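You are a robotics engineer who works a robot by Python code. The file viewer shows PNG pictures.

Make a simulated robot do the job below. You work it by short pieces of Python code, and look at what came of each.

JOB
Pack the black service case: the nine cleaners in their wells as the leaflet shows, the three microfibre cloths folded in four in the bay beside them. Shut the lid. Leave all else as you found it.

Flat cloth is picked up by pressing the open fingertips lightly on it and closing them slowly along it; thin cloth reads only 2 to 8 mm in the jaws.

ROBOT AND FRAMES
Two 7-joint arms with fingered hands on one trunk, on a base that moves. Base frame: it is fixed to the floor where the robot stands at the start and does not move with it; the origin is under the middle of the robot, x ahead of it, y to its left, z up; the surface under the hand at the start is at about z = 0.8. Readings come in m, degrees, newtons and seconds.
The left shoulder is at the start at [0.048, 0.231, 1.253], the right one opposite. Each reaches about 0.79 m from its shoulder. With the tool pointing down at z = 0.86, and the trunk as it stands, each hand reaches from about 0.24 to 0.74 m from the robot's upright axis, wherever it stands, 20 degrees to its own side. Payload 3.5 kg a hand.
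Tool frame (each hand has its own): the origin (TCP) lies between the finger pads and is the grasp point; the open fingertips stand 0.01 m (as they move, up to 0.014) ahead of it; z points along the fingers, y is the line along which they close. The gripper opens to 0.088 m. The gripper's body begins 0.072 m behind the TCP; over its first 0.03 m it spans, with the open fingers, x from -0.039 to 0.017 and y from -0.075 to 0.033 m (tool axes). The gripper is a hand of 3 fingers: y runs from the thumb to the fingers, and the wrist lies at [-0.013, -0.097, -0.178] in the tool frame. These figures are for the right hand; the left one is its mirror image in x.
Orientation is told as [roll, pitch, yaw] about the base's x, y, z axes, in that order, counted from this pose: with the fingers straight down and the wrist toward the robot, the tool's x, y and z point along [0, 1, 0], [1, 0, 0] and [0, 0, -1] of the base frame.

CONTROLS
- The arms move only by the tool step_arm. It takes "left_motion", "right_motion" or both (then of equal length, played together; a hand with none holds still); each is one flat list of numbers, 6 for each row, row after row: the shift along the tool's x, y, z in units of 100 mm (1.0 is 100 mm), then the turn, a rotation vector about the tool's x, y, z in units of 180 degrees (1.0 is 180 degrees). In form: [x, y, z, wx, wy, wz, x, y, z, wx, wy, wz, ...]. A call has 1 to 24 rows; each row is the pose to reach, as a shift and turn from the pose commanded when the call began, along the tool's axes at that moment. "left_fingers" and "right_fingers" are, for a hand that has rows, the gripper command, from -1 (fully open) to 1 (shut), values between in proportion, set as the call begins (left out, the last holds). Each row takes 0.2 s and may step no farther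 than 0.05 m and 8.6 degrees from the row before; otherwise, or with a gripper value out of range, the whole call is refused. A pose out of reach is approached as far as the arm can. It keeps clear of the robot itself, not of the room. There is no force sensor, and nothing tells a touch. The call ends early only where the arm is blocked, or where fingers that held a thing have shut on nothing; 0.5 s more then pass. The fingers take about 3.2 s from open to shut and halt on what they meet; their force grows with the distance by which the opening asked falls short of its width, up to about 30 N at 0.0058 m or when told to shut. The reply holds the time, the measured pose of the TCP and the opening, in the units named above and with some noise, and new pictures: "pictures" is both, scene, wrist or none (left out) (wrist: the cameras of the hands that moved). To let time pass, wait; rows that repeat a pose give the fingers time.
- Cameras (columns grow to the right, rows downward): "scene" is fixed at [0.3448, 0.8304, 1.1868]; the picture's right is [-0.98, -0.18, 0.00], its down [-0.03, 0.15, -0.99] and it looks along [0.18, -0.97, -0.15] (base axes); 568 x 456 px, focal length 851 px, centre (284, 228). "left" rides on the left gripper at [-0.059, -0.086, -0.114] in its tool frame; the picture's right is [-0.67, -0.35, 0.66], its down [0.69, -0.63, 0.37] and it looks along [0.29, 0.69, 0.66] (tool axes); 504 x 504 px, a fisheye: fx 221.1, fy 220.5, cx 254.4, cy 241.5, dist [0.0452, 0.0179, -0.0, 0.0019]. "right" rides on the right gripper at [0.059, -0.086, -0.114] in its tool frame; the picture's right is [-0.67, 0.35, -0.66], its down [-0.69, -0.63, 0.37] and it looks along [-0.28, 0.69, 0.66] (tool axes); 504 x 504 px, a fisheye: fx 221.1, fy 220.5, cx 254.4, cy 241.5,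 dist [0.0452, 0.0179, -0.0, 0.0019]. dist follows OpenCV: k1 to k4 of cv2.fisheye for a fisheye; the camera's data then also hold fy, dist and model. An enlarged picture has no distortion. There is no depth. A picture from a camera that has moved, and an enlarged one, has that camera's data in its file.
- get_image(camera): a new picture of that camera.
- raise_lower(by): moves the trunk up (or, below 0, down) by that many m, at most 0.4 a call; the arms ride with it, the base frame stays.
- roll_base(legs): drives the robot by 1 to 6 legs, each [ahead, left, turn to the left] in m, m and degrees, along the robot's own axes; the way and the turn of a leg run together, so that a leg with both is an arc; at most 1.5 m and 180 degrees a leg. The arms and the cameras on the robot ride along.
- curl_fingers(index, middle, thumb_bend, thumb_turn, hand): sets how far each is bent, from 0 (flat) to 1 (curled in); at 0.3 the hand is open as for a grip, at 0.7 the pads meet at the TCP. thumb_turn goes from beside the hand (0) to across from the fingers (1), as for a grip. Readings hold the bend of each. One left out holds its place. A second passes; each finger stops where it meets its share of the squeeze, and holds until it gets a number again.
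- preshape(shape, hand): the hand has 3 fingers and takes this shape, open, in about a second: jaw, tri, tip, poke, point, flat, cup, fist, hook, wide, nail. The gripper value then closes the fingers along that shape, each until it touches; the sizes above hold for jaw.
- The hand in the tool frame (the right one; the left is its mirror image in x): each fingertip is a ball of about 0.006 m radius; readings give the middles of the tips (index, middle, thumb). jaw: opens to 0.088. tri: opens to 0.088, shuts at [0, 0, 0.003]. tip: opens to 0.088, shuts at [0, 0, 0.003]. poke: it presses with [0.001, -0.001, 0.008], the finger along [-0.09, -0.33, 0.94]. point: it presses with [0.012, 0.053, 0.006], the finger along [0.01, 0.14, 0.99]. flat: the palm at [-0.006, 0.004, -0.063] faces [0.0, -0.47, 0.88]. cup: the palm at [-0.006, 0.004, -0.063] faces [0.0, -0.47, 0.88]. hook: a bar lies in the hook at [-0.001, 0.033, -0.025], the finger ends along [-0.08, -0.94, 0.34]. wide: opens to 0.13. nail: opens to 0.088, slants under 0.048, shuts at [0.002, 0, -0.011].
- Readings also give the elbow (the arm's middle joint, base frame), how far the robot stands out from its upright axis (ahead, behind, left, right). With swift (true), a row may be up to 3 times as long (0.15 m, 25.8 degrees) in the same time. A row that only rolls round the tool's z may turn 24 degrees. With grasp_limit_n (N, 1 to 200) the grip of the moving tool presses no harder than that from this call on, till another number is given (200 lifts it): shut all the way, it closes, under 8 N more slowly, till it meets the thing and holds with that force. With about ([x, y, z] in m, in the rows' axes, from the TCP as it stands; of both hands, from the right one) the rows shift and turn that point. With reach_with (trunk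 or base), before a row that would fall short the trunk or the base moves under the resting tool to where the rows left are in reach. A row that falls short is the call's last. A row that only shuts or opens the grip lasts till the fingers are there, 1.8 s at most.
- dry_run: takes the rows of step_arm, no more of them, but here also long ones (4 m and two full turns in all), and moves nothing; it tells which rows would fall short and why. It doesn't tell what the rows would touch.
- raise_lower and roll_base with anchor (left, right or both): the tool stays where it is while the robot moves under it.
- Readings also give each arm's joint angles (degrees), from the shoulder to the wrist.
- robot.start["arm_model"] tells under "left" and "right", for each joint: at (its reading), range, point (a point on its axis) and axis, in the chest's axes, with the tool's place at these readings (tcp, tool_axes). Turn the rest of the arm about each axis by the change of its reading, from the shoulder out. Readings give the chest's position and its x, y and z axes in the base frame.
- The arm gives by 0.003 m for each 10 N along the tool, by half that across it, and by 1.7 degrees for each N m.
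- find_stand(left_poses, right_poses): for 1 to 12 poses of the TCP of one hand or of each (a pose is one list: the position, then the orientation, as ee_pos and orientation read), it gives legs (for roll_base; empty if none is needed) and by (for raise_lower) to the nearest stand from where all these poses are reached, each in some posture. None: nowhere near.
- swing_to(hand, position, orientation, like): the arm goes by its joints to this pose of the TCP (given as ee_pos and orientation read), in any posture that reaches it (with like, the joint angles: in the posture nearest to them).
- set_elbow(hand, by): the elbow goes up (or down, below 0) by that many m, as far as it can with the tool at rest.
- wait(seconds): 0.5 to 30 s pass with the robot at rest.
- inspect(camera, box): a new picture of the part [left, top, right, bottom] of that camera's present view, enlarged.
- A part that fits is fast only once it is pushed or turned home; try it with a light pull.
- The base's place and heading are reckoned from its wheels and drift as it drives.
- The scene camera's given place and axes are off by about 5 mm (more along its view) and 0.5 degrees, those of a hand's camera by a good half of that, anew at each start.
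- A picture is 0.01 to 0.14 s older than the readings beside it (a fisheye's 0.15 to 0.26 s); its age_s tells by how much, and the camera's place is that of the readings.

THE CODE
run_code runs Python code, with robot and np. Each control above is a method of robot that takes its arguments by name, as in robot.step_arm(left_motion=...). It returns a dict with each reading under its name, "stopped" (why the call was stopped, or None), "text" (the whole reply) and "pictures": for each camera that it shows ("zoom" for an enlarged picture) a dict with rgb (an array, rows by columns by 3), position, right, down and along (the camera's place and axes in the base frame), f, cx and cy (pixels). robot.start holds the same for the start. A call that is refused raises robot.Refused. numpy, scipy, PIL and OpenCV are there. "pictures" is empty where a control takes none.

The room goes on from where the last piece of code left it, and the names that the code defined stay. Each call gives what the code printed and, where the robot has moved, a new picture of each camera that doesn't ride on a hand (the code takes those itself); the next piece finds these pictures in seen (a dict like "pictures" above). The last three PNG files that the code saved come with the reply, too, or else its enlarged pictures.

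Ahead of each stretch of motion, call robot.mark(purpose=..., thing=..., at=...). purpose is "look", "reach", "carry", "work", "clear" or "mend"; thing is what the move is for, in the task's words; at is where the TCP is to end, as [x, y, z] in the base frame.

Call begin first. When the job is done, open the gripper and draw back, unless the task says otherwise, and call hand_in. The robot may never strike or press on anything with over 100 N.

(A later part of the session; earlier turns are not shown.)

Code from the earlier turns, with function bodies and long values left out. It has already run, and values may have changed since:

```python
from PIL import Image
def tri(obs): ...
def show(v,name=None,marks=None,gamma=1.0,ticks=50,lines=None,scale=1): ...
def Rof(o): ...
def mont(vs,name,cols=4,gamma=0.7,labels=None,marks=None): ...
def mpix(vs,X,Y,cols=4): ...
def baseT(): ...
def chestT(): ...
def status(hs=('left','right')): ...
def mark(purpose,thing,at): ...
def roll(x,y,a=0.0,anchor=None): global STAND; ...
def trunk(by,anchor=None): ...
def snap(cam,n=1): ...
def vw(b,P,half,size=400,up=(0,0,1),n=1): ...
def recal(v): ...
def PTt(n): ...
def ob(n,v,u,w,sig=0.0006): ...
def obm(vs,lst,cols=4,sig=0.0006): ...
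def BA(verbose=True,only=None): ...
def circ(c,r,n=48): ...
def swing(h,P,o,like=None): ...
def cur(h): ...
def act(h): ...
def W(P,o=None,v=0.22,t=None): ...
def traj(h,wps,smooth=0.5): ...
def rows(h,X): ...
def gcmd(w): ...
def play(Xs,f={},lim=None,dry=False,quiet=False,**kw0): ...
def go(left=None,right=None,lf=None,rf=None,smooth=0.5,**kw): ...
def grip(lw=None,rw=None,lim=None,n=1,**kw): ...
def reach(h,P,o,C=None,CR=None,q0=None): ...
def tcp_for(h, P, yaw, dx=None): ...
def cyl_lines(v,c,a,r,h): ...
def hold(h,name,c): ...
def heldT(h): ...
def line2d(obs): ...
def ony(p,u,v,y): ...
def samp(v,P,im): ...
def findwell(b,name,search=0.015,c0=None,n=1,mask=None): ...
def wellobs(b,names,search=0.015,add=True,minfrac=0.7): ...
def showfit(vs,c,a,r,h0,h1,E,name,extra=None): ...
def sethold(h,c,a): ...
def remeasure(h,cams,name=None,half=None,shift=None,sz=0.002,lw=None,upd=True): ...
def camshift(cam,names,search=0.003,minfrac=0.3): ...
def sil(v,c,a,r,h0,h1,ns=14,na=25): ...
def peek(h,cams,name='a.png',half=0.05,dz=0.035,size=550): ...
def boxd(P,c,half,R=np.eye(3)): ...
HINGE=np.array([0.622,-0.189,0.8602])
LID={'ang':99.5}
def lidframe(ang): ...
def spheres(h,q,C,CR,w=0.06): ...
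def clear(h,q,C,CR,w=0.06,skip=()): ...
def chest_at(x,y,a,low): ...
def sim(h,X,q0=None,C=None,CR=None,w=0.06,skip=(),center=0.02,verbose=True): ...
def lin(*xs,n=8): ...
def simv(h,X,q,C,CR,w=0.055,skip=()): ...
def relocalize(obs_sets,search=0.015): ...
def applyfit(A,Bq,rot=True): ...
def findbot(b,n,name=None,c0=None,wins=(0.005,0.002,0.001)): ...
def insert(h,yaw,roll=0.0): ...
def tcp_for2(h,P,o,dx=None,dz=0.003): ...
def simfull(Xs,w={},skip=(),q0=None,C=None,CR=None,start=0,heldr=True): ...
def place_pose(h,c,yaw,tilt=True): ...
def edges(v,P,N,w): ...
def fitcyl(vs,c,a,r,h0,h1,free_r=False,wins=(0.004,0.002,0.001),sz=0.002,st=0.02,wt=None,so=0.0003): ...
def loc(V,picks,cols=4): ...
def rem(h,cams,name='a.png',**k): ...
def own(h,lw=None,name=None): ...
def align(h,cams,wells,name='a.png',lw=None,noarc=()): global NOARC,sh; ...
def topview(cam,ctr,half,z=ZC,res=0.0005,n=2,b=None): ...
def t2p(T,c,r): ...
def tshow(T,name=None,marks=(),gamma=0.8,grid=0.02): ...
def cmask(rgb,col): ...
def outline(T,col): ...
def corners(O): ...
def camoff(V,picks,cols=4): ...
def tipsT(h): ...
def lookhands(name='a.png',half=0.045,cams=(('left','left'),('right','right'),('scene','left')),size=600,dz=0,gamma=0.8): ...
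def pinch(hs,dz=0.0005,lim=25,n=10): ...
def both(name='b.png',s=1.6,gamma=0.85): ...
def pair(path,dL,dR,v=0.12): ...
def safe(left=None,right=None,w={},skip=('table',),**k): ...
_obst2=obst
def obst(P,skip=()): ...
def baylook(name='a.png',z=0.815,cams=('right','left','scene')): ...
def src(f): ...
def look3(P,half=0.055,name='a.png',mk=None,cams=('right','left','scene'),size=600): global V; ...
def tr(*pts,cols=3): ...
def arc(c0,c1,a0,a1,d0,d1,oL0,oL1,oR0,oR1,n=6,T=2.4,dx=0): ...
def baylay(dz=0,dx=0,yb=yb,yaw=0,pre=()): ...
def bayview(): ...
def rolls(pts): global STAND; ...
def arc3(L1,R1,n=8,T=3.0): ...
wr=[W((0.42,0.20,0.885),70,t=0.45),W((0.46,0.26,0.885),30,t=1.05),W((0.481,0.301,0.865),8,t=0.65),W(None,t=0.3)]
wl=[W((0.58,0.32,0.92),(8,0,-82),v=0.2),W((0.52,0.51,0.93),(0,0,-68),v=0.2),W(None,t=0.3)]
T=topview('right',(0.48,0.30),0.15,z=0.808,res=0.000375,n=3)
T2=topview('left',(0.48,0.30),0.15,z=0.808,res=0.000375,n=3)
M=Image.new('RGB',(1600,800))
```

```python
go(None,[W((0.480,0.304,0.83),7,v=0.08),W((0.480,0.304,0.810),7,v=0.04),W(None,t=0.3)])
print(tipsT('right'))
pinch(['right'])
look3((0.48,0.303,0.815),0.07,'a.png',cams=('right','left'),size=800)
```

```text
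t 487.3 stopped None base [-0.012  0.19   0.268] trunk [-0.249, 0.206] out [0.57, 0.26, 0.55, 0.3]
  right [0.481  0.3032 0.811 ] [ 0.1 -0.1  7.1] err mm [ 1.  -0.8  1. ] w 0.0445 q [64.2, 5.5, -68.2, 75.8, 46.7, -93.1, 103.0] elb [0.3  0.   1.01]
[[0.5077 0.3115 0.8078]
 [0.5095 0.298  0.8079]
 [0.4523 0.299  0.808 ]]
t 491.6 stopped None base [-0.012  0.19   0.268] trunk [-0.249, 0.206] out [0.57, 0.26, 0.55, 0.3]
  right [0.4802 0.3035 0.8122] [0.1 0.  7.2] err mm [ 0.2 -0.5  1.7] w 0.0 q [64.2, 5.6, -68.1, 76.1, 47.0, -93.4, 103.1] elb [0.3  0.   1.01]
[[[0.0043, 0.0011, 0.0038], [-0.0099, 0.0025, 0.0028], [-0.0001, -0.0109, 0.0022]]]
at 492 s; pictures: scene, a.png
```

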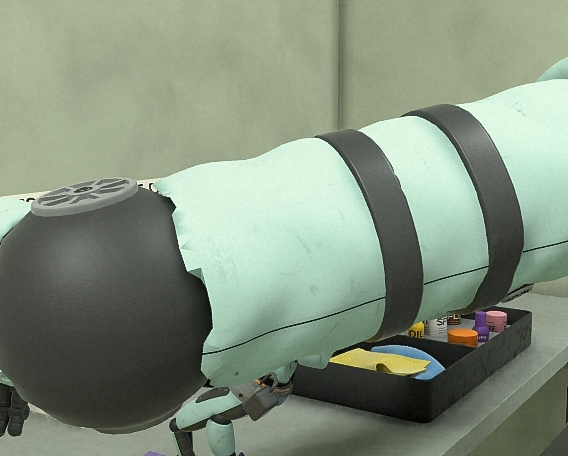

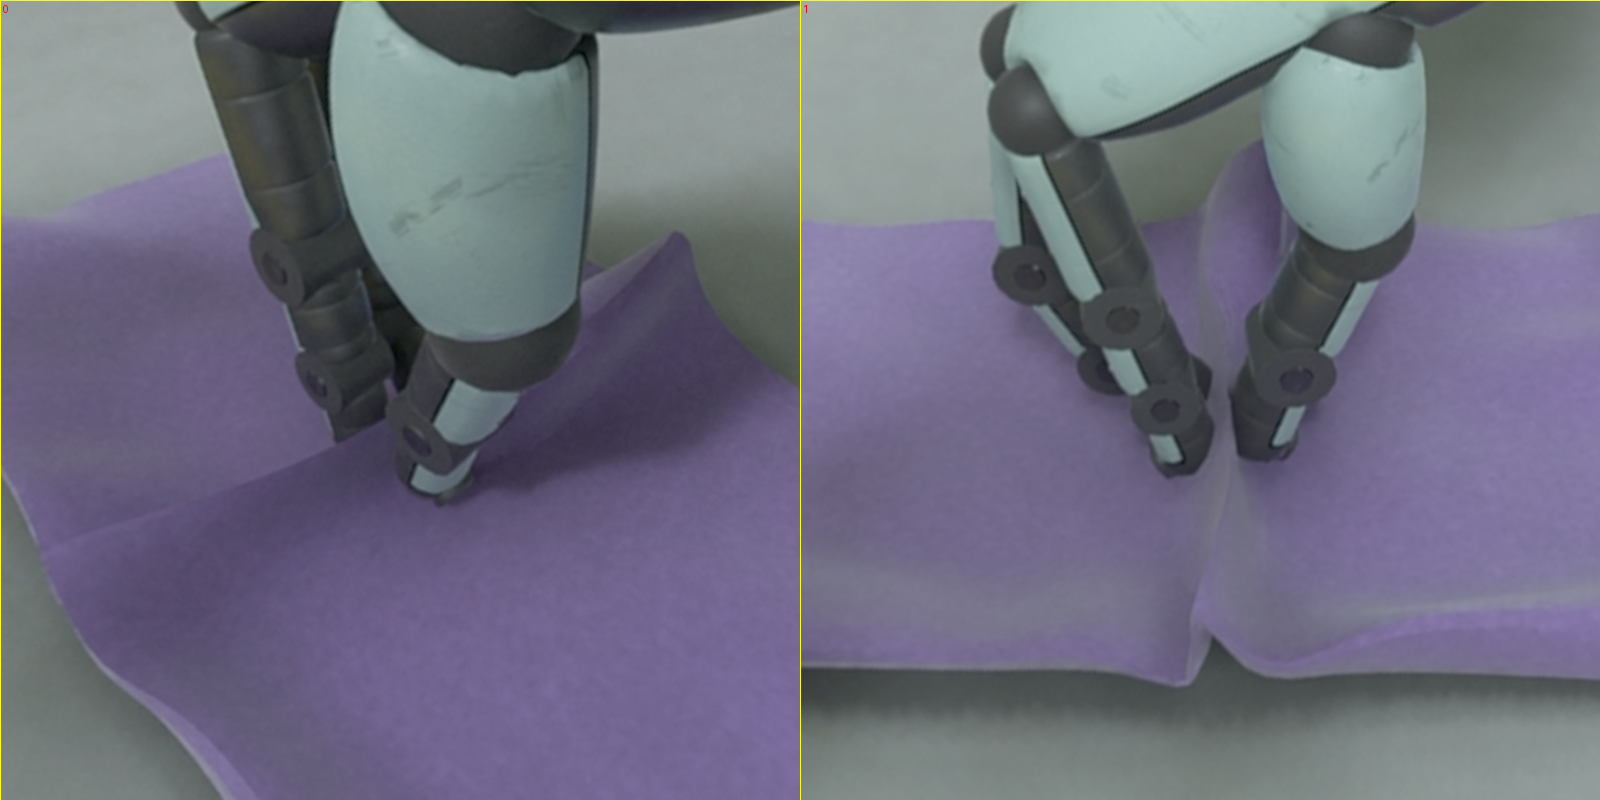

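```python
wr=[W((0.480,0.304,0.85),7,v=0.06),W((0.480,0.303,0.94),7,v=0.1),W((0.485,0.27,0.985),4,v=0.12),W((0.49,0.20,1.01),0,v=0.14),W(None,t=0.4)]
q=safe(None,wr,w={'right':0,'left':0.04})
mark('carry','purple cloth',(0.49,0.20,1.01))
go(None,wr)
look3((0.49,0.20,0.945),0.10,'a.png',cams=('right','left'),size=800)
```

```text
17 rows err 0.0002 margin 28 [(0.101, 'r', 'case', 'elbow', 0), (0.133, 'r', 'orange', 'elbow', 10), (0.135, 'r', 'yellow', 'elbow', 14), (0.14, 'arms', 'fing', 'knuck', 6), (0.145, 'r', 'purple', 'elbow', 14)] {'right': [71.0, 21.0, -46.0, 104.0, 83.0, -136.0, 120.0]}
t 495.1 stopped None base [-0.012  0.19   0.268] trunk [-0.249, 0.206] out [0.57, 0.26, 0.55, 0.33]
  right [0.491  0.1996 1.01  ] [-0.2 -0.3  0.2] err mm [ 1.  -0.4  0. ] w 0.0 q [72.3, 22.7, -48.0, 104.0, 83.6, -134.9, 120.9] elb [ 0.34 -0.07  1.08]
at 495 s; pictures: scene, a.png
```

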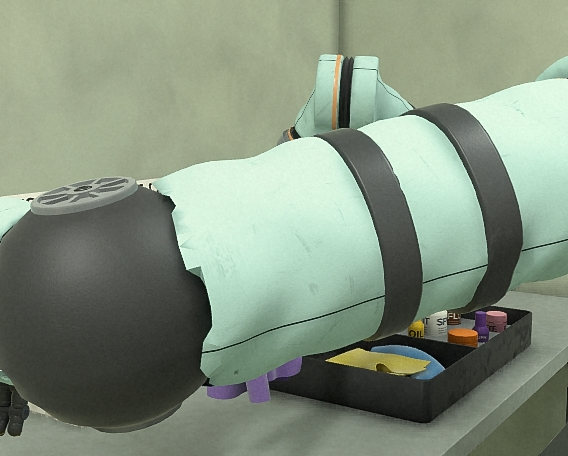

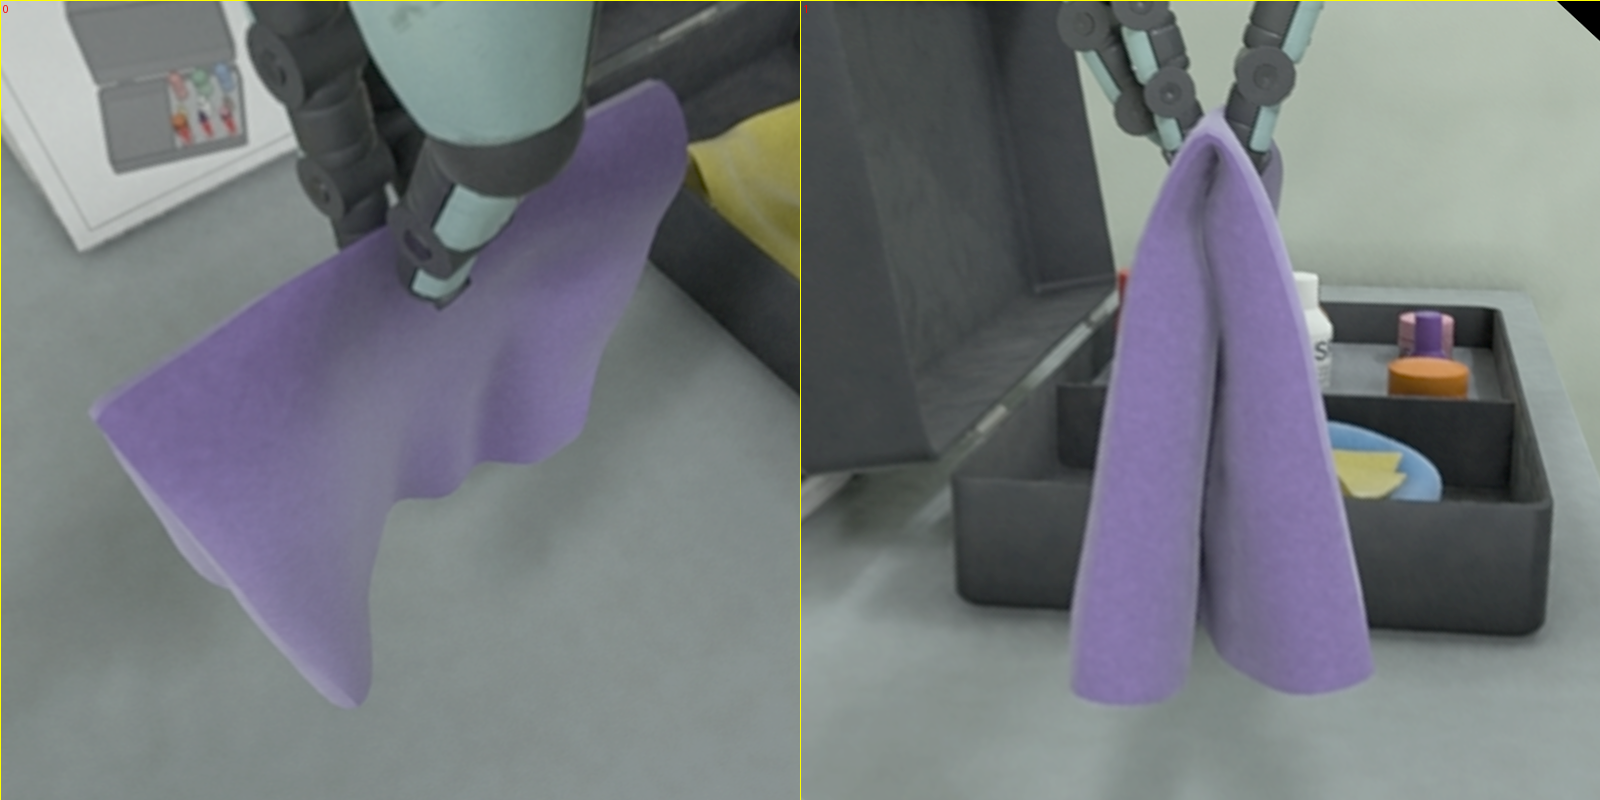

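```python
print(tr((355,705),(1365,675),cols=2), tr((95,412),(1215,115),cols=2))
vs=vw(snap('scene'),(0.49,0.05,0.87),0.16,1000,n=2);show(vs,'b.png',gamma=0.75)
wr=baylay(dz=0.02,dx=-0.008,yb=-0.086,yaw=0,pre=[W((0.53,0.04,1.018),0,v=0.16)])
q=safe(None,wr,w={'right':0,'left':0.04})
```

```text
(array([0.4451, 0.247 , 0.8948]), [0.0008, 0.0008]) (array([0.4787, 0.2609, 1.0199]), [0.0004, 0.0004])
25 rows err 0.0001 margin 22 [(0.024, 'r', 'case', 'fing', 22), (0.043, 'r', 'lid', 'knuck', 11), (0.064, 'r', 'orange', 'flange', 22), (0.077, 'r', 'yellow', 'palm', 17), (0.082, 'r', 'red', 'palm', 15)] {'right': [16.0, 52.0, -21.0, 122.0, 54.0, -88.0, 69.0]}
at 495 s; pictures: b.png
```

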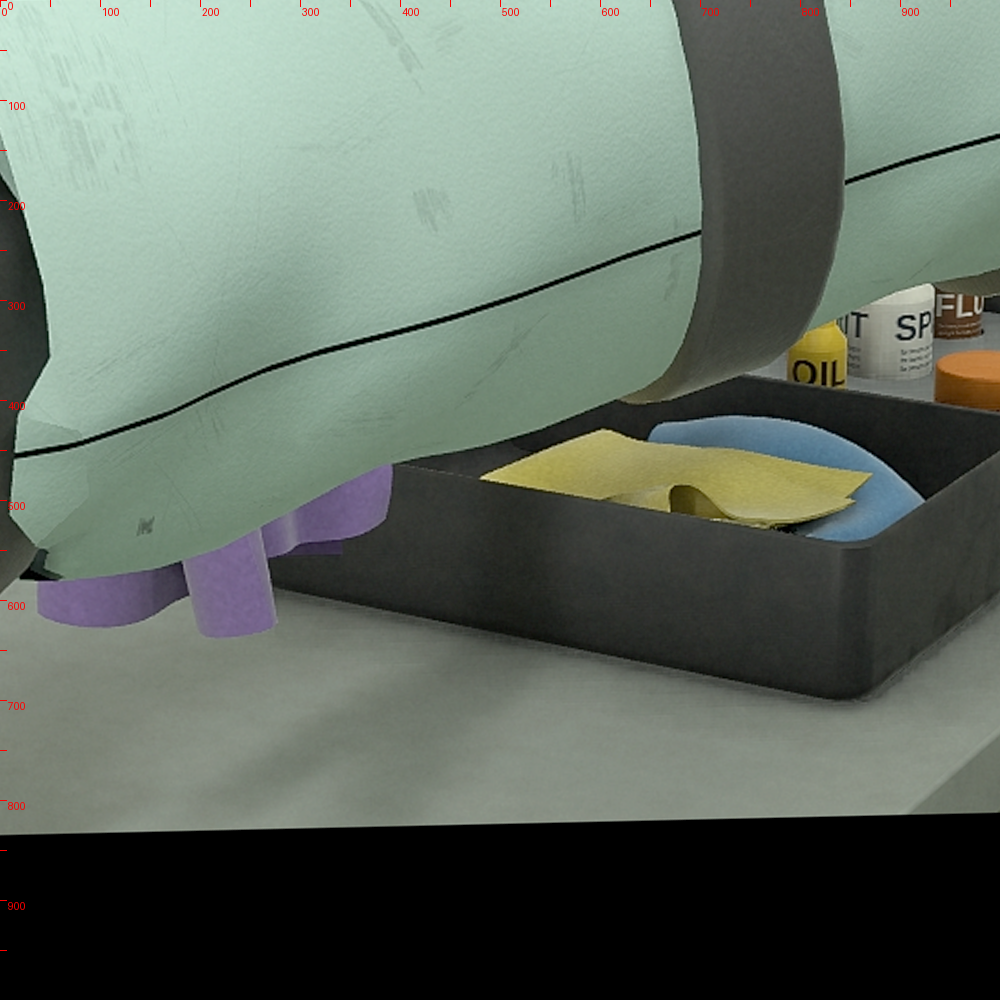

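```python
yb=-0.086
wr=[W((0.53,0.04,1.018),(0,-2,0),v=0.16),W((0.572,yb,1.005),(0,-6,0),v=0.14),W((0.579,yb,0.966),(0,-6,0),v=0.08),W(None,t=0.4)]
print(Rof((0,-6,0))[:,2])
q=safe(None,wr,w={'right':0,'left':0.04})
```

```text
[ 0.1045  0.     -0.9945]
17 rows err 0.0001 margin 30 [(0.038, 'r', 'lid', 'knuck', 12), (0.093, 'r', 'red', 'fing', 12), (0.097, 'r', 'case', 'fing', 13), (0.106, 'r', 'orange', 'elbow', 13), (0.107, 'r', 'purple', 'elbow', 11)] {'right': [44.0, 50.0, -22.0, 101.0, 65.0, -92.0, 63.0]}
at 495 s; pictures: none, as the robot has not moved
```

```python
mark('carry','purple cloth',(0.427,yb,0.845))
go(None,wr)
look3((0.56,-0.086,0.885),0.11,'a.png',cams=('right','left','scene'),size=650)
```

```text
t 499.5 stopped None base [-0.012  0.19   0.268] trunk [-0.249, 0.206] out [0.62, 0.26, 0.55, 0.52]
  right [ 0.5789 -0.0868  0.9662] [-0.1 -5.8  0.1] err mm [-0.1 -0.8  0.2] w 0.0 q [44.2, 50.4, -21.6, 101.4, 65.9, -92.9, 63.7] elb [ 0.23 -0.25  1.04]
at 500 s; pictures: scene, a.png
```

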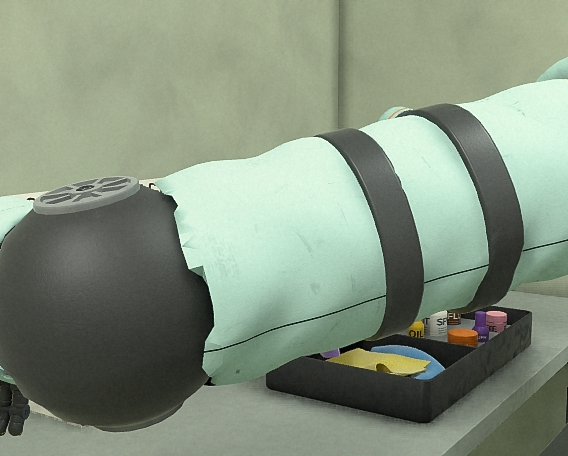

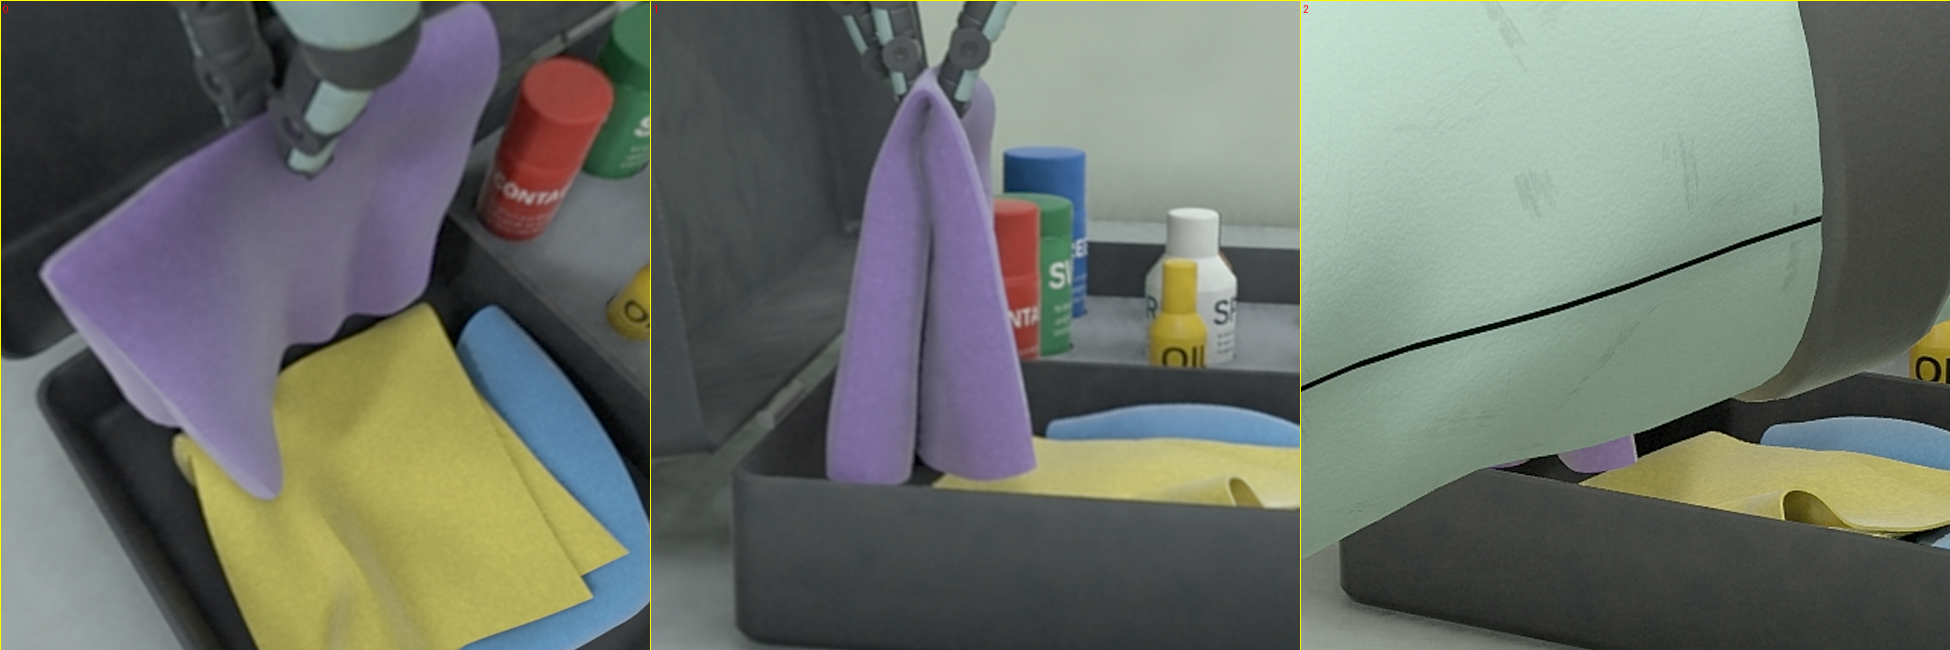

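```python
print('yellow far right',tr((428,305),(1715,432)))
print('purple near tube',tr((272,497),(1035,466),(1634,462)))
b=snap('right');bs=snap('scene')
V=[vw(b,(0.5,-0.085,0.83),0.11,900,n=3),vw(bs,(0.5,-0.085,0.84),0.11,900,n=2)]
mont(V,'a.png',cols=2)
```

```text
yellow far right (array([ 0.5593, -0.1455,  0.8318]), [0.0018, 0.0018])
purple near tube (array([ 0.5314, -0.0406,  0.852 ]), [0.0003, 0.0013, 0.0015])
at 500 s; pictures: a.png
```

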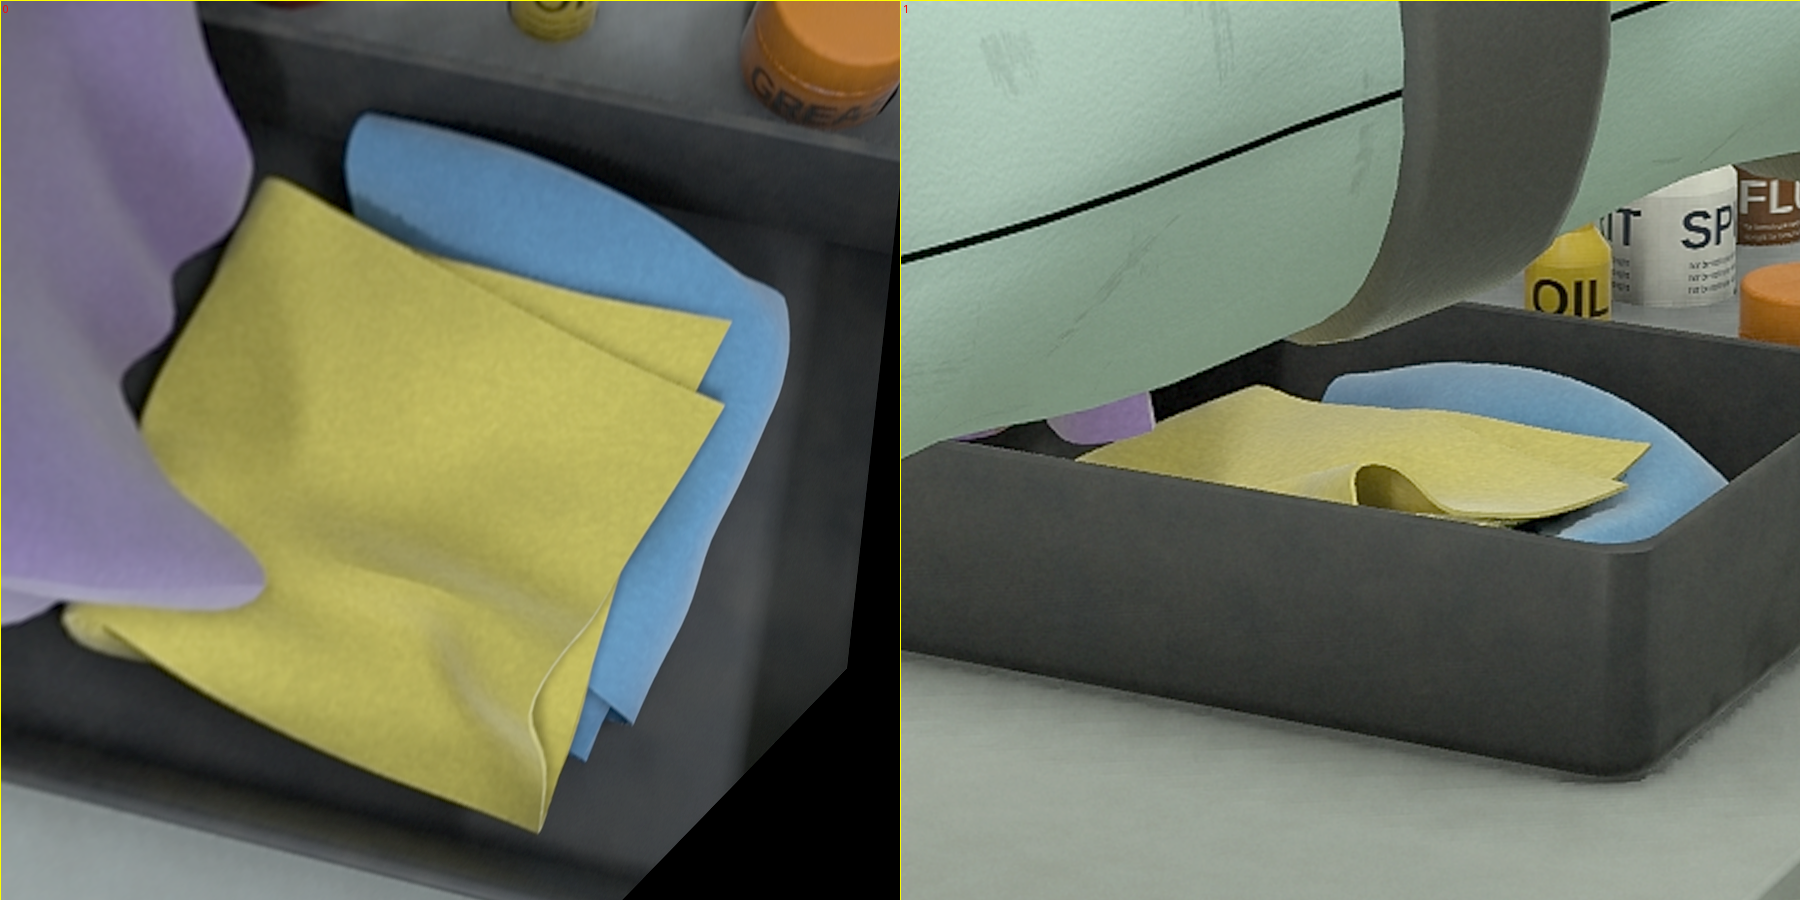

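```python
wr=[W((0.590,yb,0.955),(0,-9,0),v=0.06),W((0.589,yb,0.937),(0,-9,0),v=0.06),W((0.54,yb,0.921),(0,-6,0),v=0.1),W((0.49,yb,0.894),(0,-3,0),v=0.1),W((0.45,yb,0.862),0,v=0.1),W((0.428,yb,0.842),0,v=0.07),W(None,t=0.3)]
q=safe(None,wr,w={'right':0,'left':0.04})
go(None,wr)
look3((0.49,-0.086,0.84),0.11,'a.png',cams=('right','left','scene'),size=650)
```

```text
17 rows err 0.0002 margin 21 [(0.022, 'r', 'case', 'fing', 14), (0.046, 'r', 'lid', 'knuck', 0), (0.063, 'r', 'orange', 'flange', 13), (0.079, 'r', 'yellow', 'palm', 7), (0.081, 'r', 'red', 'palm', 5)] {'right': [15.0, 54.0, -22.0, 123.0, 53.0, -87.0, 71.0]}
t 503.0 stopped None base [-0.012  0.19   0.268] trunk [-0.249, 0.206] out [0.57, 0.26, 0.55, 0.55]
  right [ 0.4285 -0.0863  0.8419] [0.2 0.1 0.1] err mm [ 0.5 -0.3 -0.1] w 0.0 q [15.1, 54.2, -22.3, 123.7, 53.3, -87.2, 71.8] elb [ 0.11 -0.28  0.99]
at 503 s; pictures: scene, a.png
```

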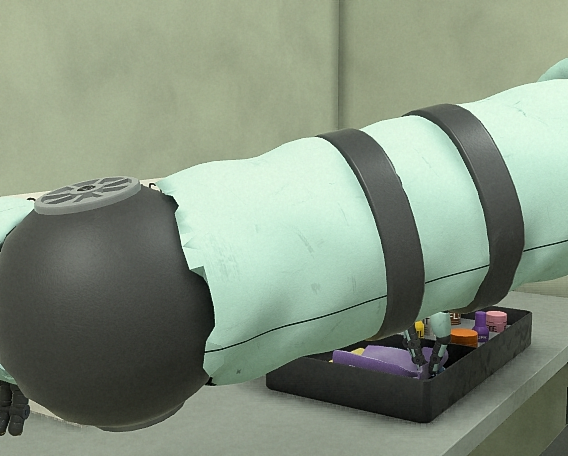

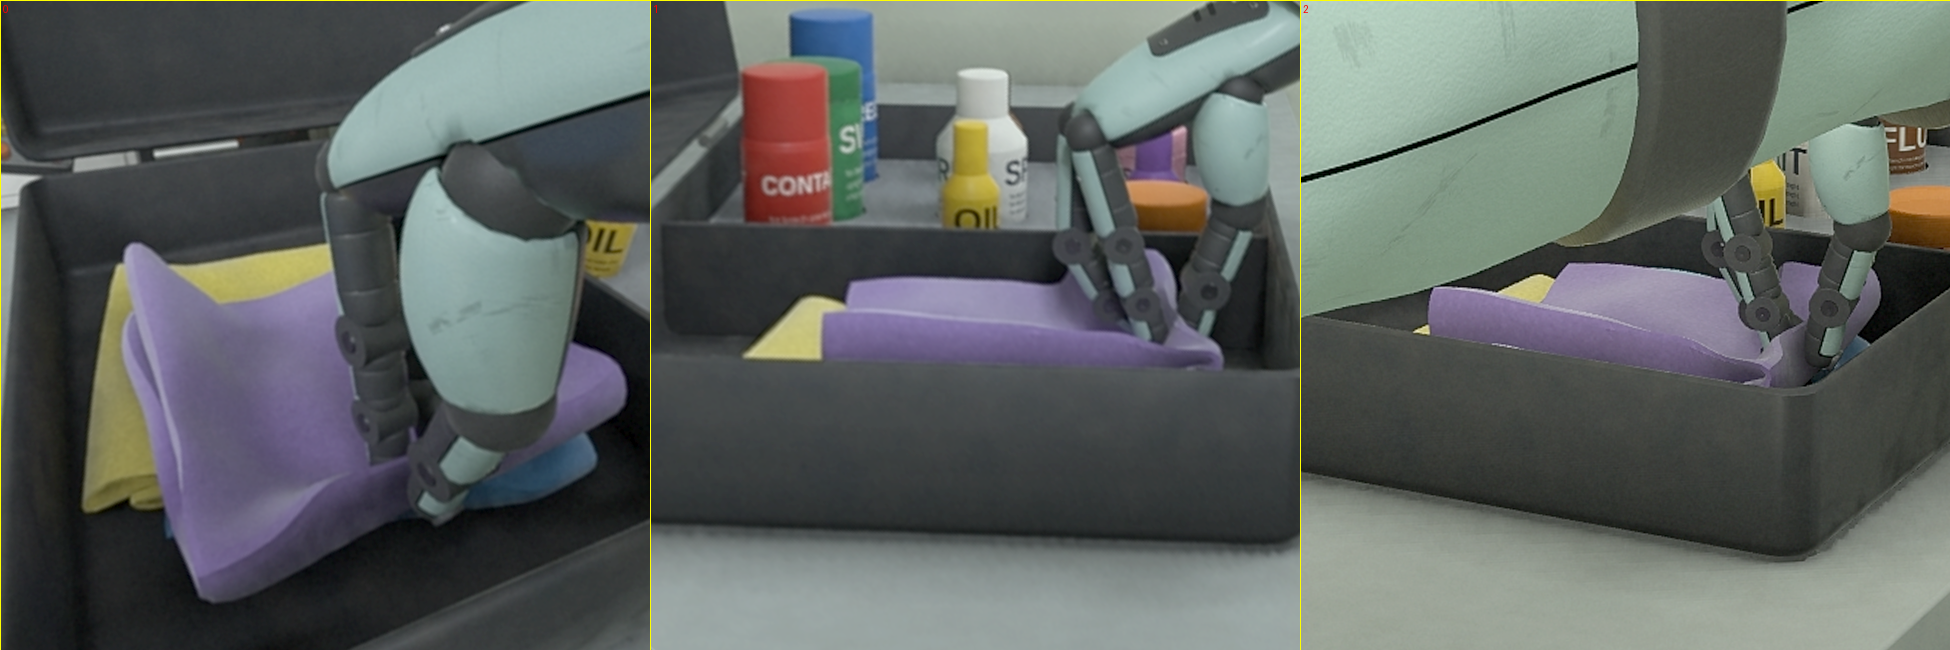

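```python
mark('clear','purple cloth',(0.50,-0.05,0.94))
wr=[W((0.431,yb,0.849),0,t=1.0),W(None,t=0.2)]
q=safe(None,wr,w={'right':0.034,'left':0.04})
go(None,wr,rf=0.034)
look3((0.44,-0.086,0.845),0.06,'b.png',cams=('right','left','scene'),size=650)
```

```text
8 rows err 0.0 margin 21 [(0.006, 'r', 'case', 'thumb', 0), (0.063, 'r', 'orange', 'flange', 0), (0.102, 'r', 'yellow', 'knuck', 2), (0.134, 'r', 'purple', 'flange', 4), (0.134, 'r', 'red', 'fing', 6)] {'right': [16.0, 54.0, -22.0, 123.0, 54.0, -88.0, 72.0]}
t 505.4 stopped None base [-0.012  0.19   0.268] trunk [-0.249, 0.206] out [0.57, 0.26, 0.55, 0.55]
  right [ 0.4314 -0.0865  0.8487] [0.2 0.1 0.1] err mm [ 0.4 -0.5 -0.3] w 0.0343 q [16.1, 54.5, -22.0, 123.8, 54.7, -88.3, 72.1] elb [ 0.11 -0.28  0.99]
at 505 s; pictures: scene, b.png
```

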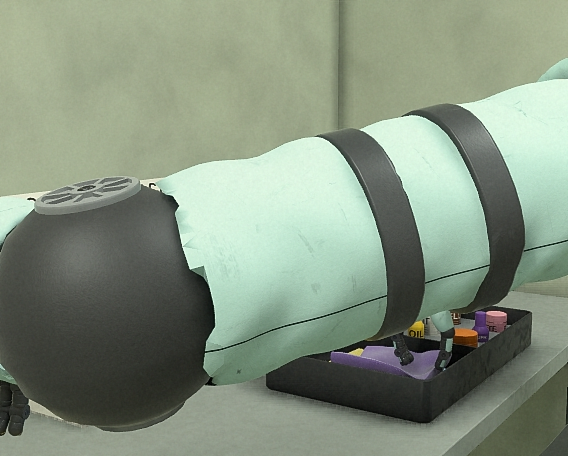

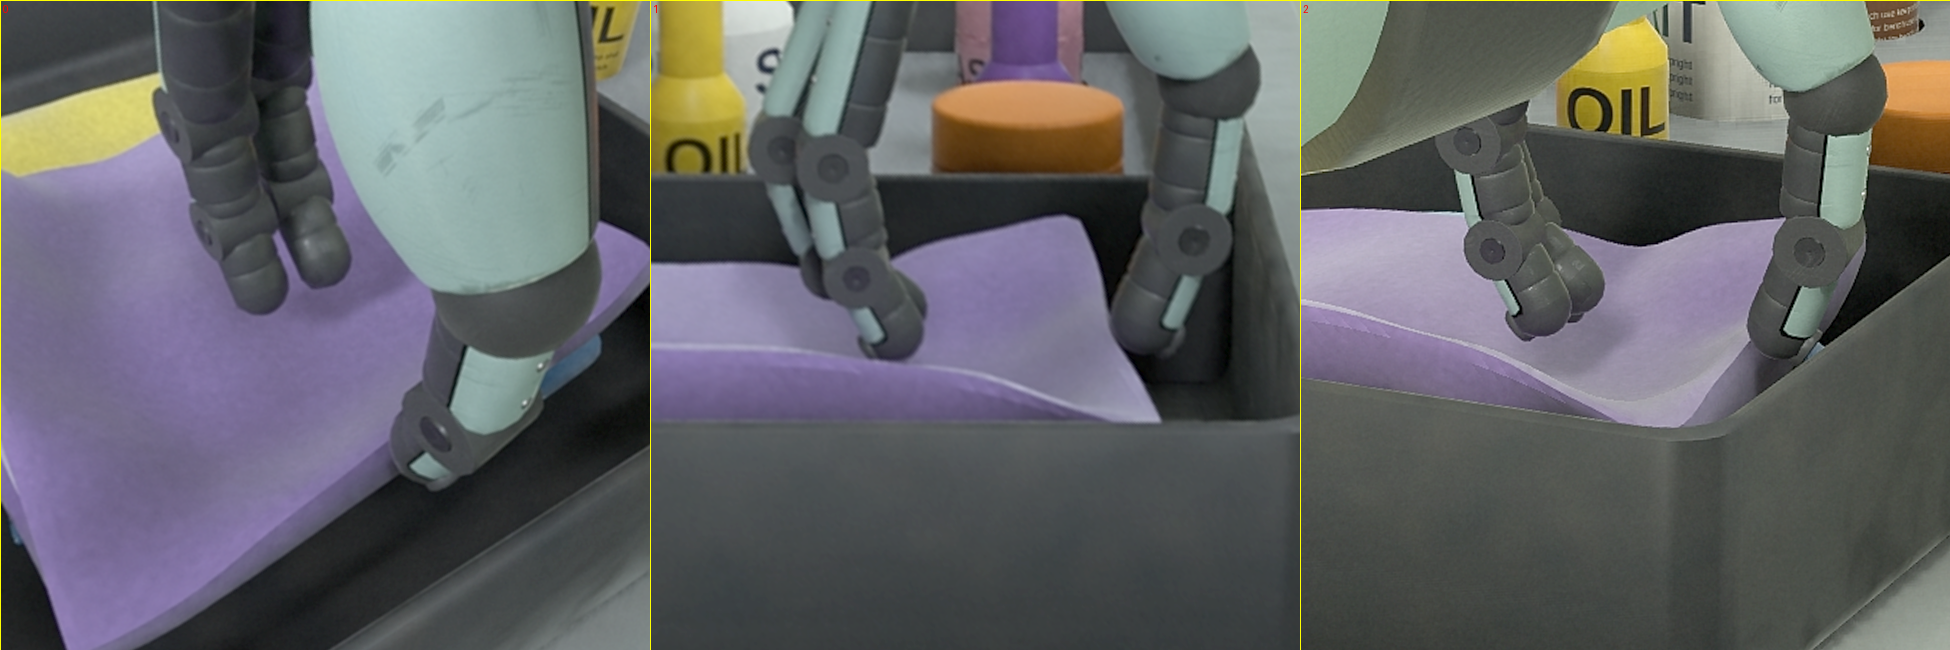

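```python
wr=[W((0.436,-0.083,0.89),0,v=0.1),W((0.53,-0.05,0.95),0,v=0.15),W(None,t=0.3)]
q=safe(None,wr,w={'right':0.034,'left':0.04})
go(None,wr)
bayview()
look3((0.49,-0.086,0.84),0.11,'b.png',cams=('left','scene'),size=800)
```

```text
10 rows err 0.0001 margin 19 [(0.013, 'r', 'case', 'thumb', 0), (0.065, 'r', 'lid', 'fing', 7), (0.068, 'r', 'orange', 'palm', 0), (0.099, 'r', 'yellow', 'palm', 3), (0.115, 'r', 'purple', 'elbow', 7)] {'right': [43.0, 49.0, -25.0, 109.0, 71.0, -104.0, 75.0]}
t 507.7 stopped None base [-0.012  0.19   0.268] trunk [-0.249, 0.206] out [0.59, 0.26, 0.55, 0.51]
  right [ 0.5305 -0.0502  0.9499] [0.1 0.1 0.1] err mm [ 0.5 -0.2 -0.1] w 0.0343 q [43.2, 50.0, -25.1, 110.0, 71.8, -103.9, 76.0] elb [ 0.23 -0.25  1.03]
at 508 s; pictures: scene, a.png, b.png
```

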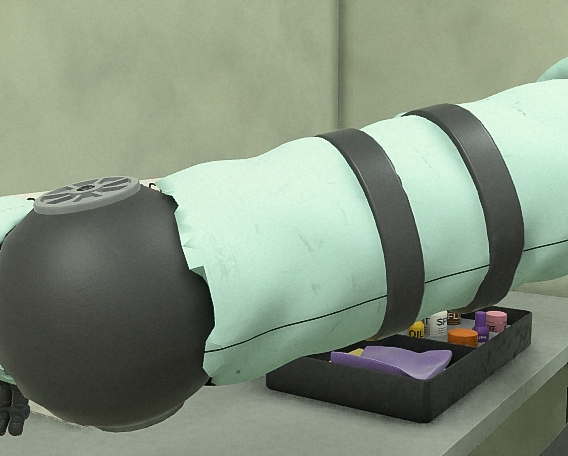

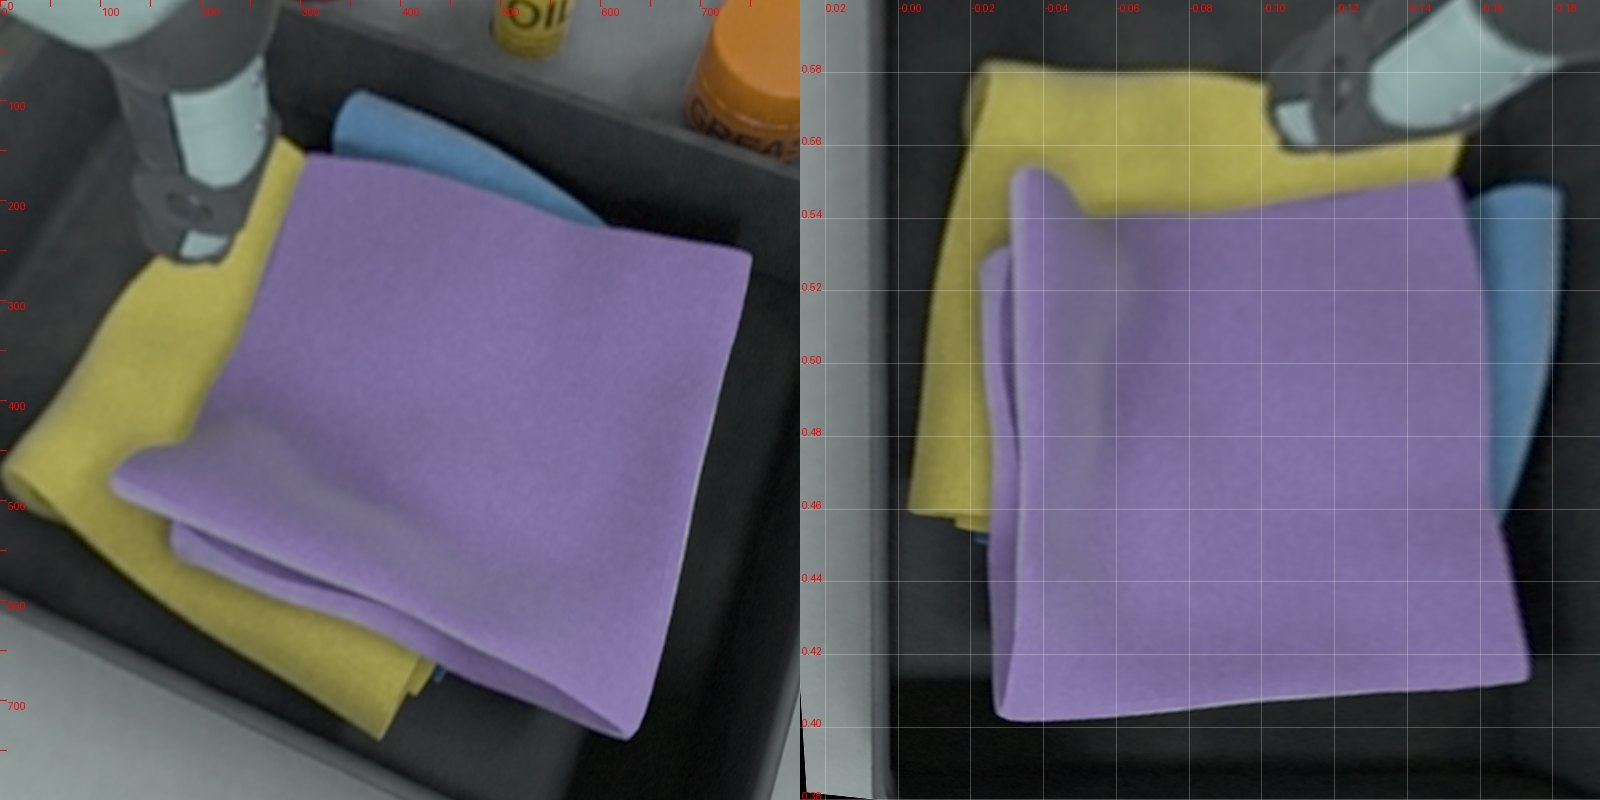

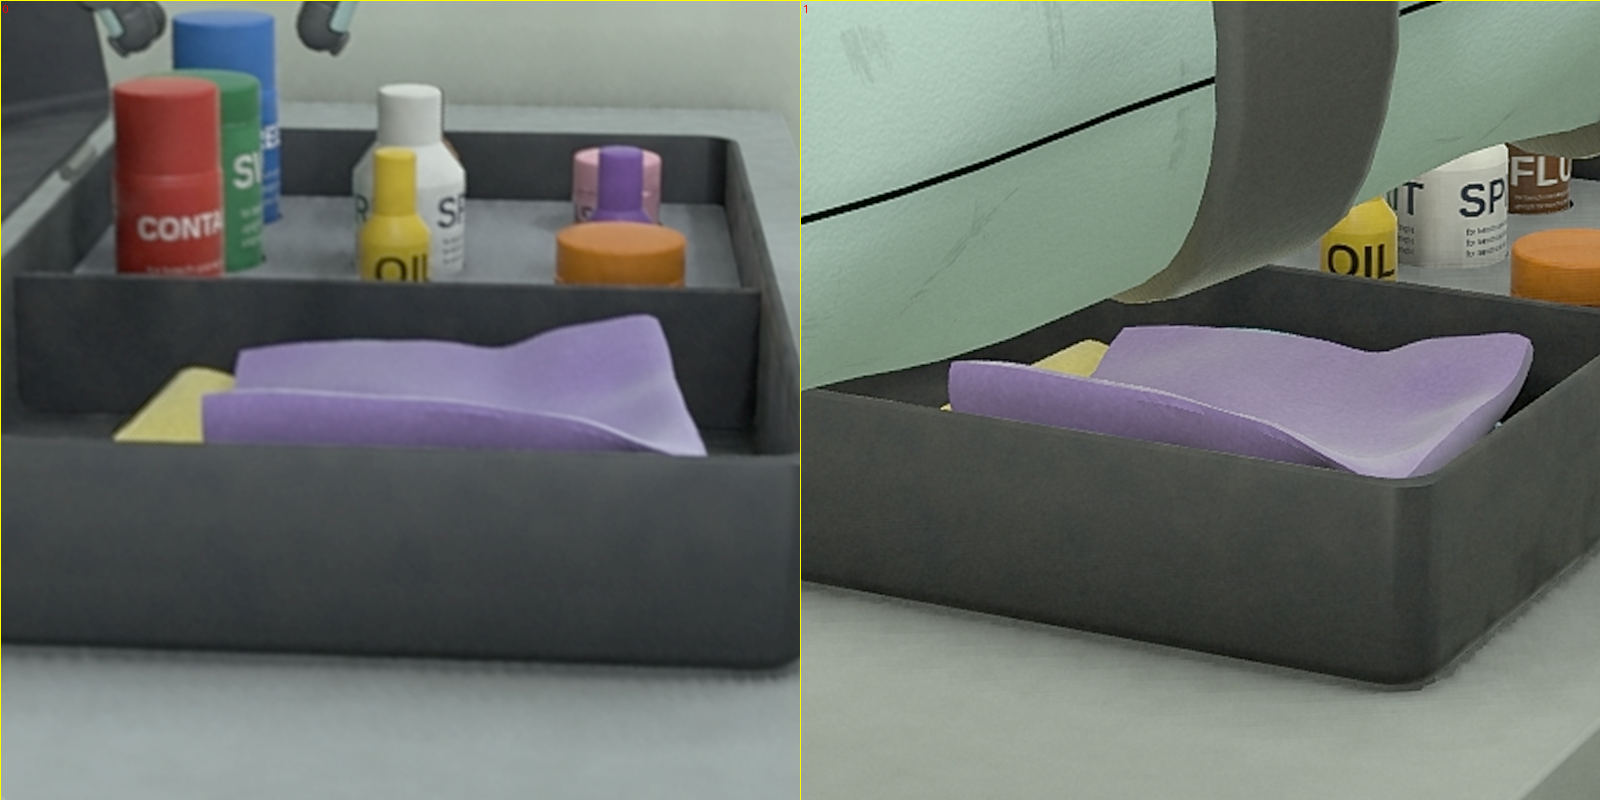

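```python
b=snap('right')
V=[vw(b,(0.49,-0.086,0.84),0.11,800,n=3)]+V
mont(V,'a.png',cols=3)
print('tube far end',tri([mpix(V,800+207,393,3),mpix(V,1600+153,362,3)]))
print('near right',tri([mpix(V,800+648,316,3),mpix(V,1600+715,334,3)]))
print('far right',tri([mpix(V,800+240,351,3),mpix(V,1600+325,328,3)]))
bl=snap('left')
U=[vw(bl,(0.66,-0.19,1.0),0.2,800,n=3),vw(b,(0.66,-0.19,1.05),0.16,800,n=3)]
mont(U,'b.png',cols=2)
print(LID,HINGE); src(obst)
```

```text
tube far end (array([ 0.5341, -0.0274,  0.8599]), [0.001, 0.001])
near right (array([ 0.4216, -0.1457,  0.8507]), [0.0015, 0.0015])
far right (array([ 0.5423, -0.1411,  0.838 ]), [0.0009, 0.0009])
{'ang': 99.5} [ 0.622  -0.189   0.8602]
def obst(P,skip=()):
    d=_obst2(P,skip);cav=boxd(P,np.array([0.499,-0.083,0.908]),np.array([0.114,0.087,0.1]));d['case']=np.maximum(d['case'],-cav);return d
at 508 s; pictures: b.png
```

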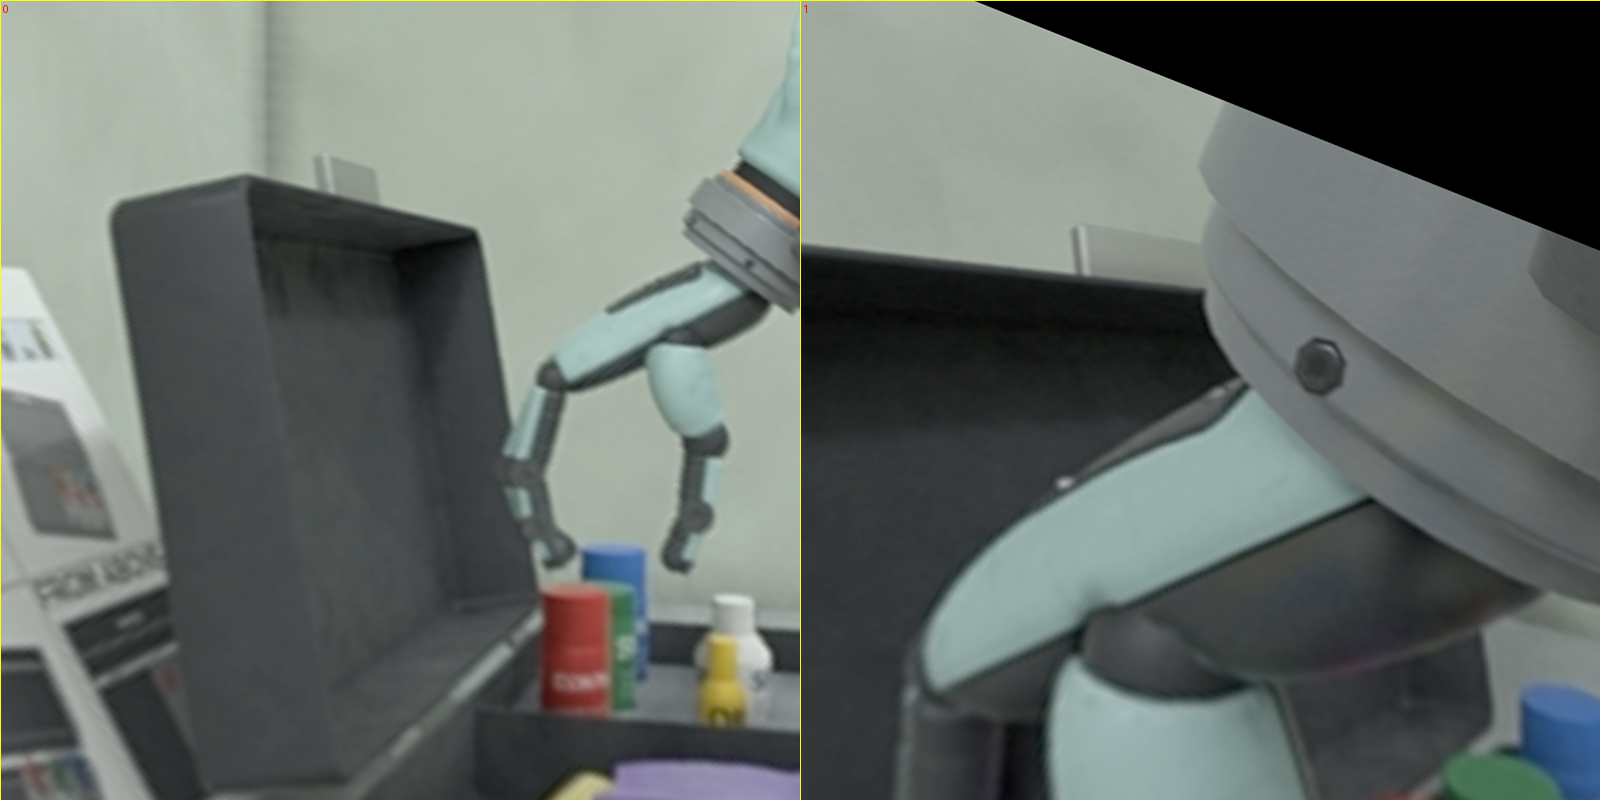

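```python
V=[vw(bl,(0.68,-0.185,1.11),0.05,700,n=6),vw(b,(0.68,-0.17,1.11),0.05,700,n=6)]
mont(V,'a.png',cols=2,gamma=0.8)
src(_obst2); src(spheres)
print(robot.start['arm_model']['right'])
```

```text
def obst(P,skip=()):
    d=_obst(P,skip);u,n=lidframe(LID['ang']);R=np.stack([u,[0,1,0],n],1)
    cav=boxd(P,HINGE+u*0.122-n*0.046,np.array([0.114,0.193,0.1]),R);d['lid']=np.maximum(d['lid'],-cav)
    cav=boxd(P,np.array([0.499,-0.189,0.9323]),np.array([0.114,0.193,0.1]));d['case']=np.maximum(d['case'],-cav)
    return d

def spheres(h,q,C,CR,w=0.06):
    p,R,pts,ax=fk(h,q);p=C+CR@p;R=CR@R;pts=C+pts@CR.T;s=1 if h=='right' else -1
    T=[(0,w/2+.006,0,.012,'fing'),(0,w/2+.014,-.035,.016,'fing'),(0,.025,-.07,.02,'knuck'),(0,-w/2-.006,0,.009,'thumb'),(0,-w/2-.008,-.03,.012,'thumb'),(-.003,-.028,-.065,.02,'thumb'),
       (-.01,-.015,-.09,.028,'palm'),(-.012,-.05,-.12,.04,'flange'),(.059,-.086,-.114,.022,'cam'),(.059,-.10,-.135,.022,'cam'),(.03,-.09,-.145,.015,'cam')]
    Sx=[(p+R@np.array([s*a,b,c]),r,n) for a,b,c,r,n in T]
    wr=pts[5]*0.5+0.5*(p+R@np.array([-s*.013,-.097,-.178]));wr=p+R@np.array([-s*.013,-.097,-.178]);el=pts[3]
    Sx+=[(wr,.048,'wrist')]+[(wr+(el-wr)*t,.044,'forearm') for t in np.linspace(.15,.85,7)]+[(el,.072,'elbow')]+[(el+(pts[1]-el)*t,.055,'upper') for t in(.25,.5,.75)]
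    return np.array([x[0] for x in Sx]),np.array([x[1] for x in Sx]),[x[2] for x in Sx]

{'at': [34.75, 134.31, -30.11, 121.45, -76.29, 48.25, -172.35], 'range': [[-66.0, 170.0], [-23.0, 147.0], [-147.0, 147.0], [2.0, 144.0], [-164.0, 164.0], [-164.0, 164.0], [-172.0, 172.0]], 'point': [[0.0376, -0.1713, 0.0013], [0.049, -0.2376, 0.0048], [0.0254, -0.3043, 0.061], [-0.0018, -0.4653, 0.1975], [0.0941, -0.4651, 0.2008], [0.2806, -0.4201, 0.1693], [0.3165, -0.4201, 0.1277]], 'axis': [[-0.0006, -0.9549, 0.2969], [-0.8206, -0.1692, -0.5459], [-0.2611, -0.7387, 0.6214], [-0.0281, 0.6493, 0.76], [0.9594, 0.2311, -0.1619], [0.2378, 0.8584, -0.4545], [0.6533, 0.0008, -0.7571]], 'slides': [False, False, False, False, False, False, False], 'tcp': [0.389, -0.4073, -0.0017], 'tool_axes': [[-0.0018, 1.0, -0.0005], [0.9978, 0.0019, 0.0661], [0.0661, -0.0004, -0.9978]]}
at 508 s; pictures: a.png
```

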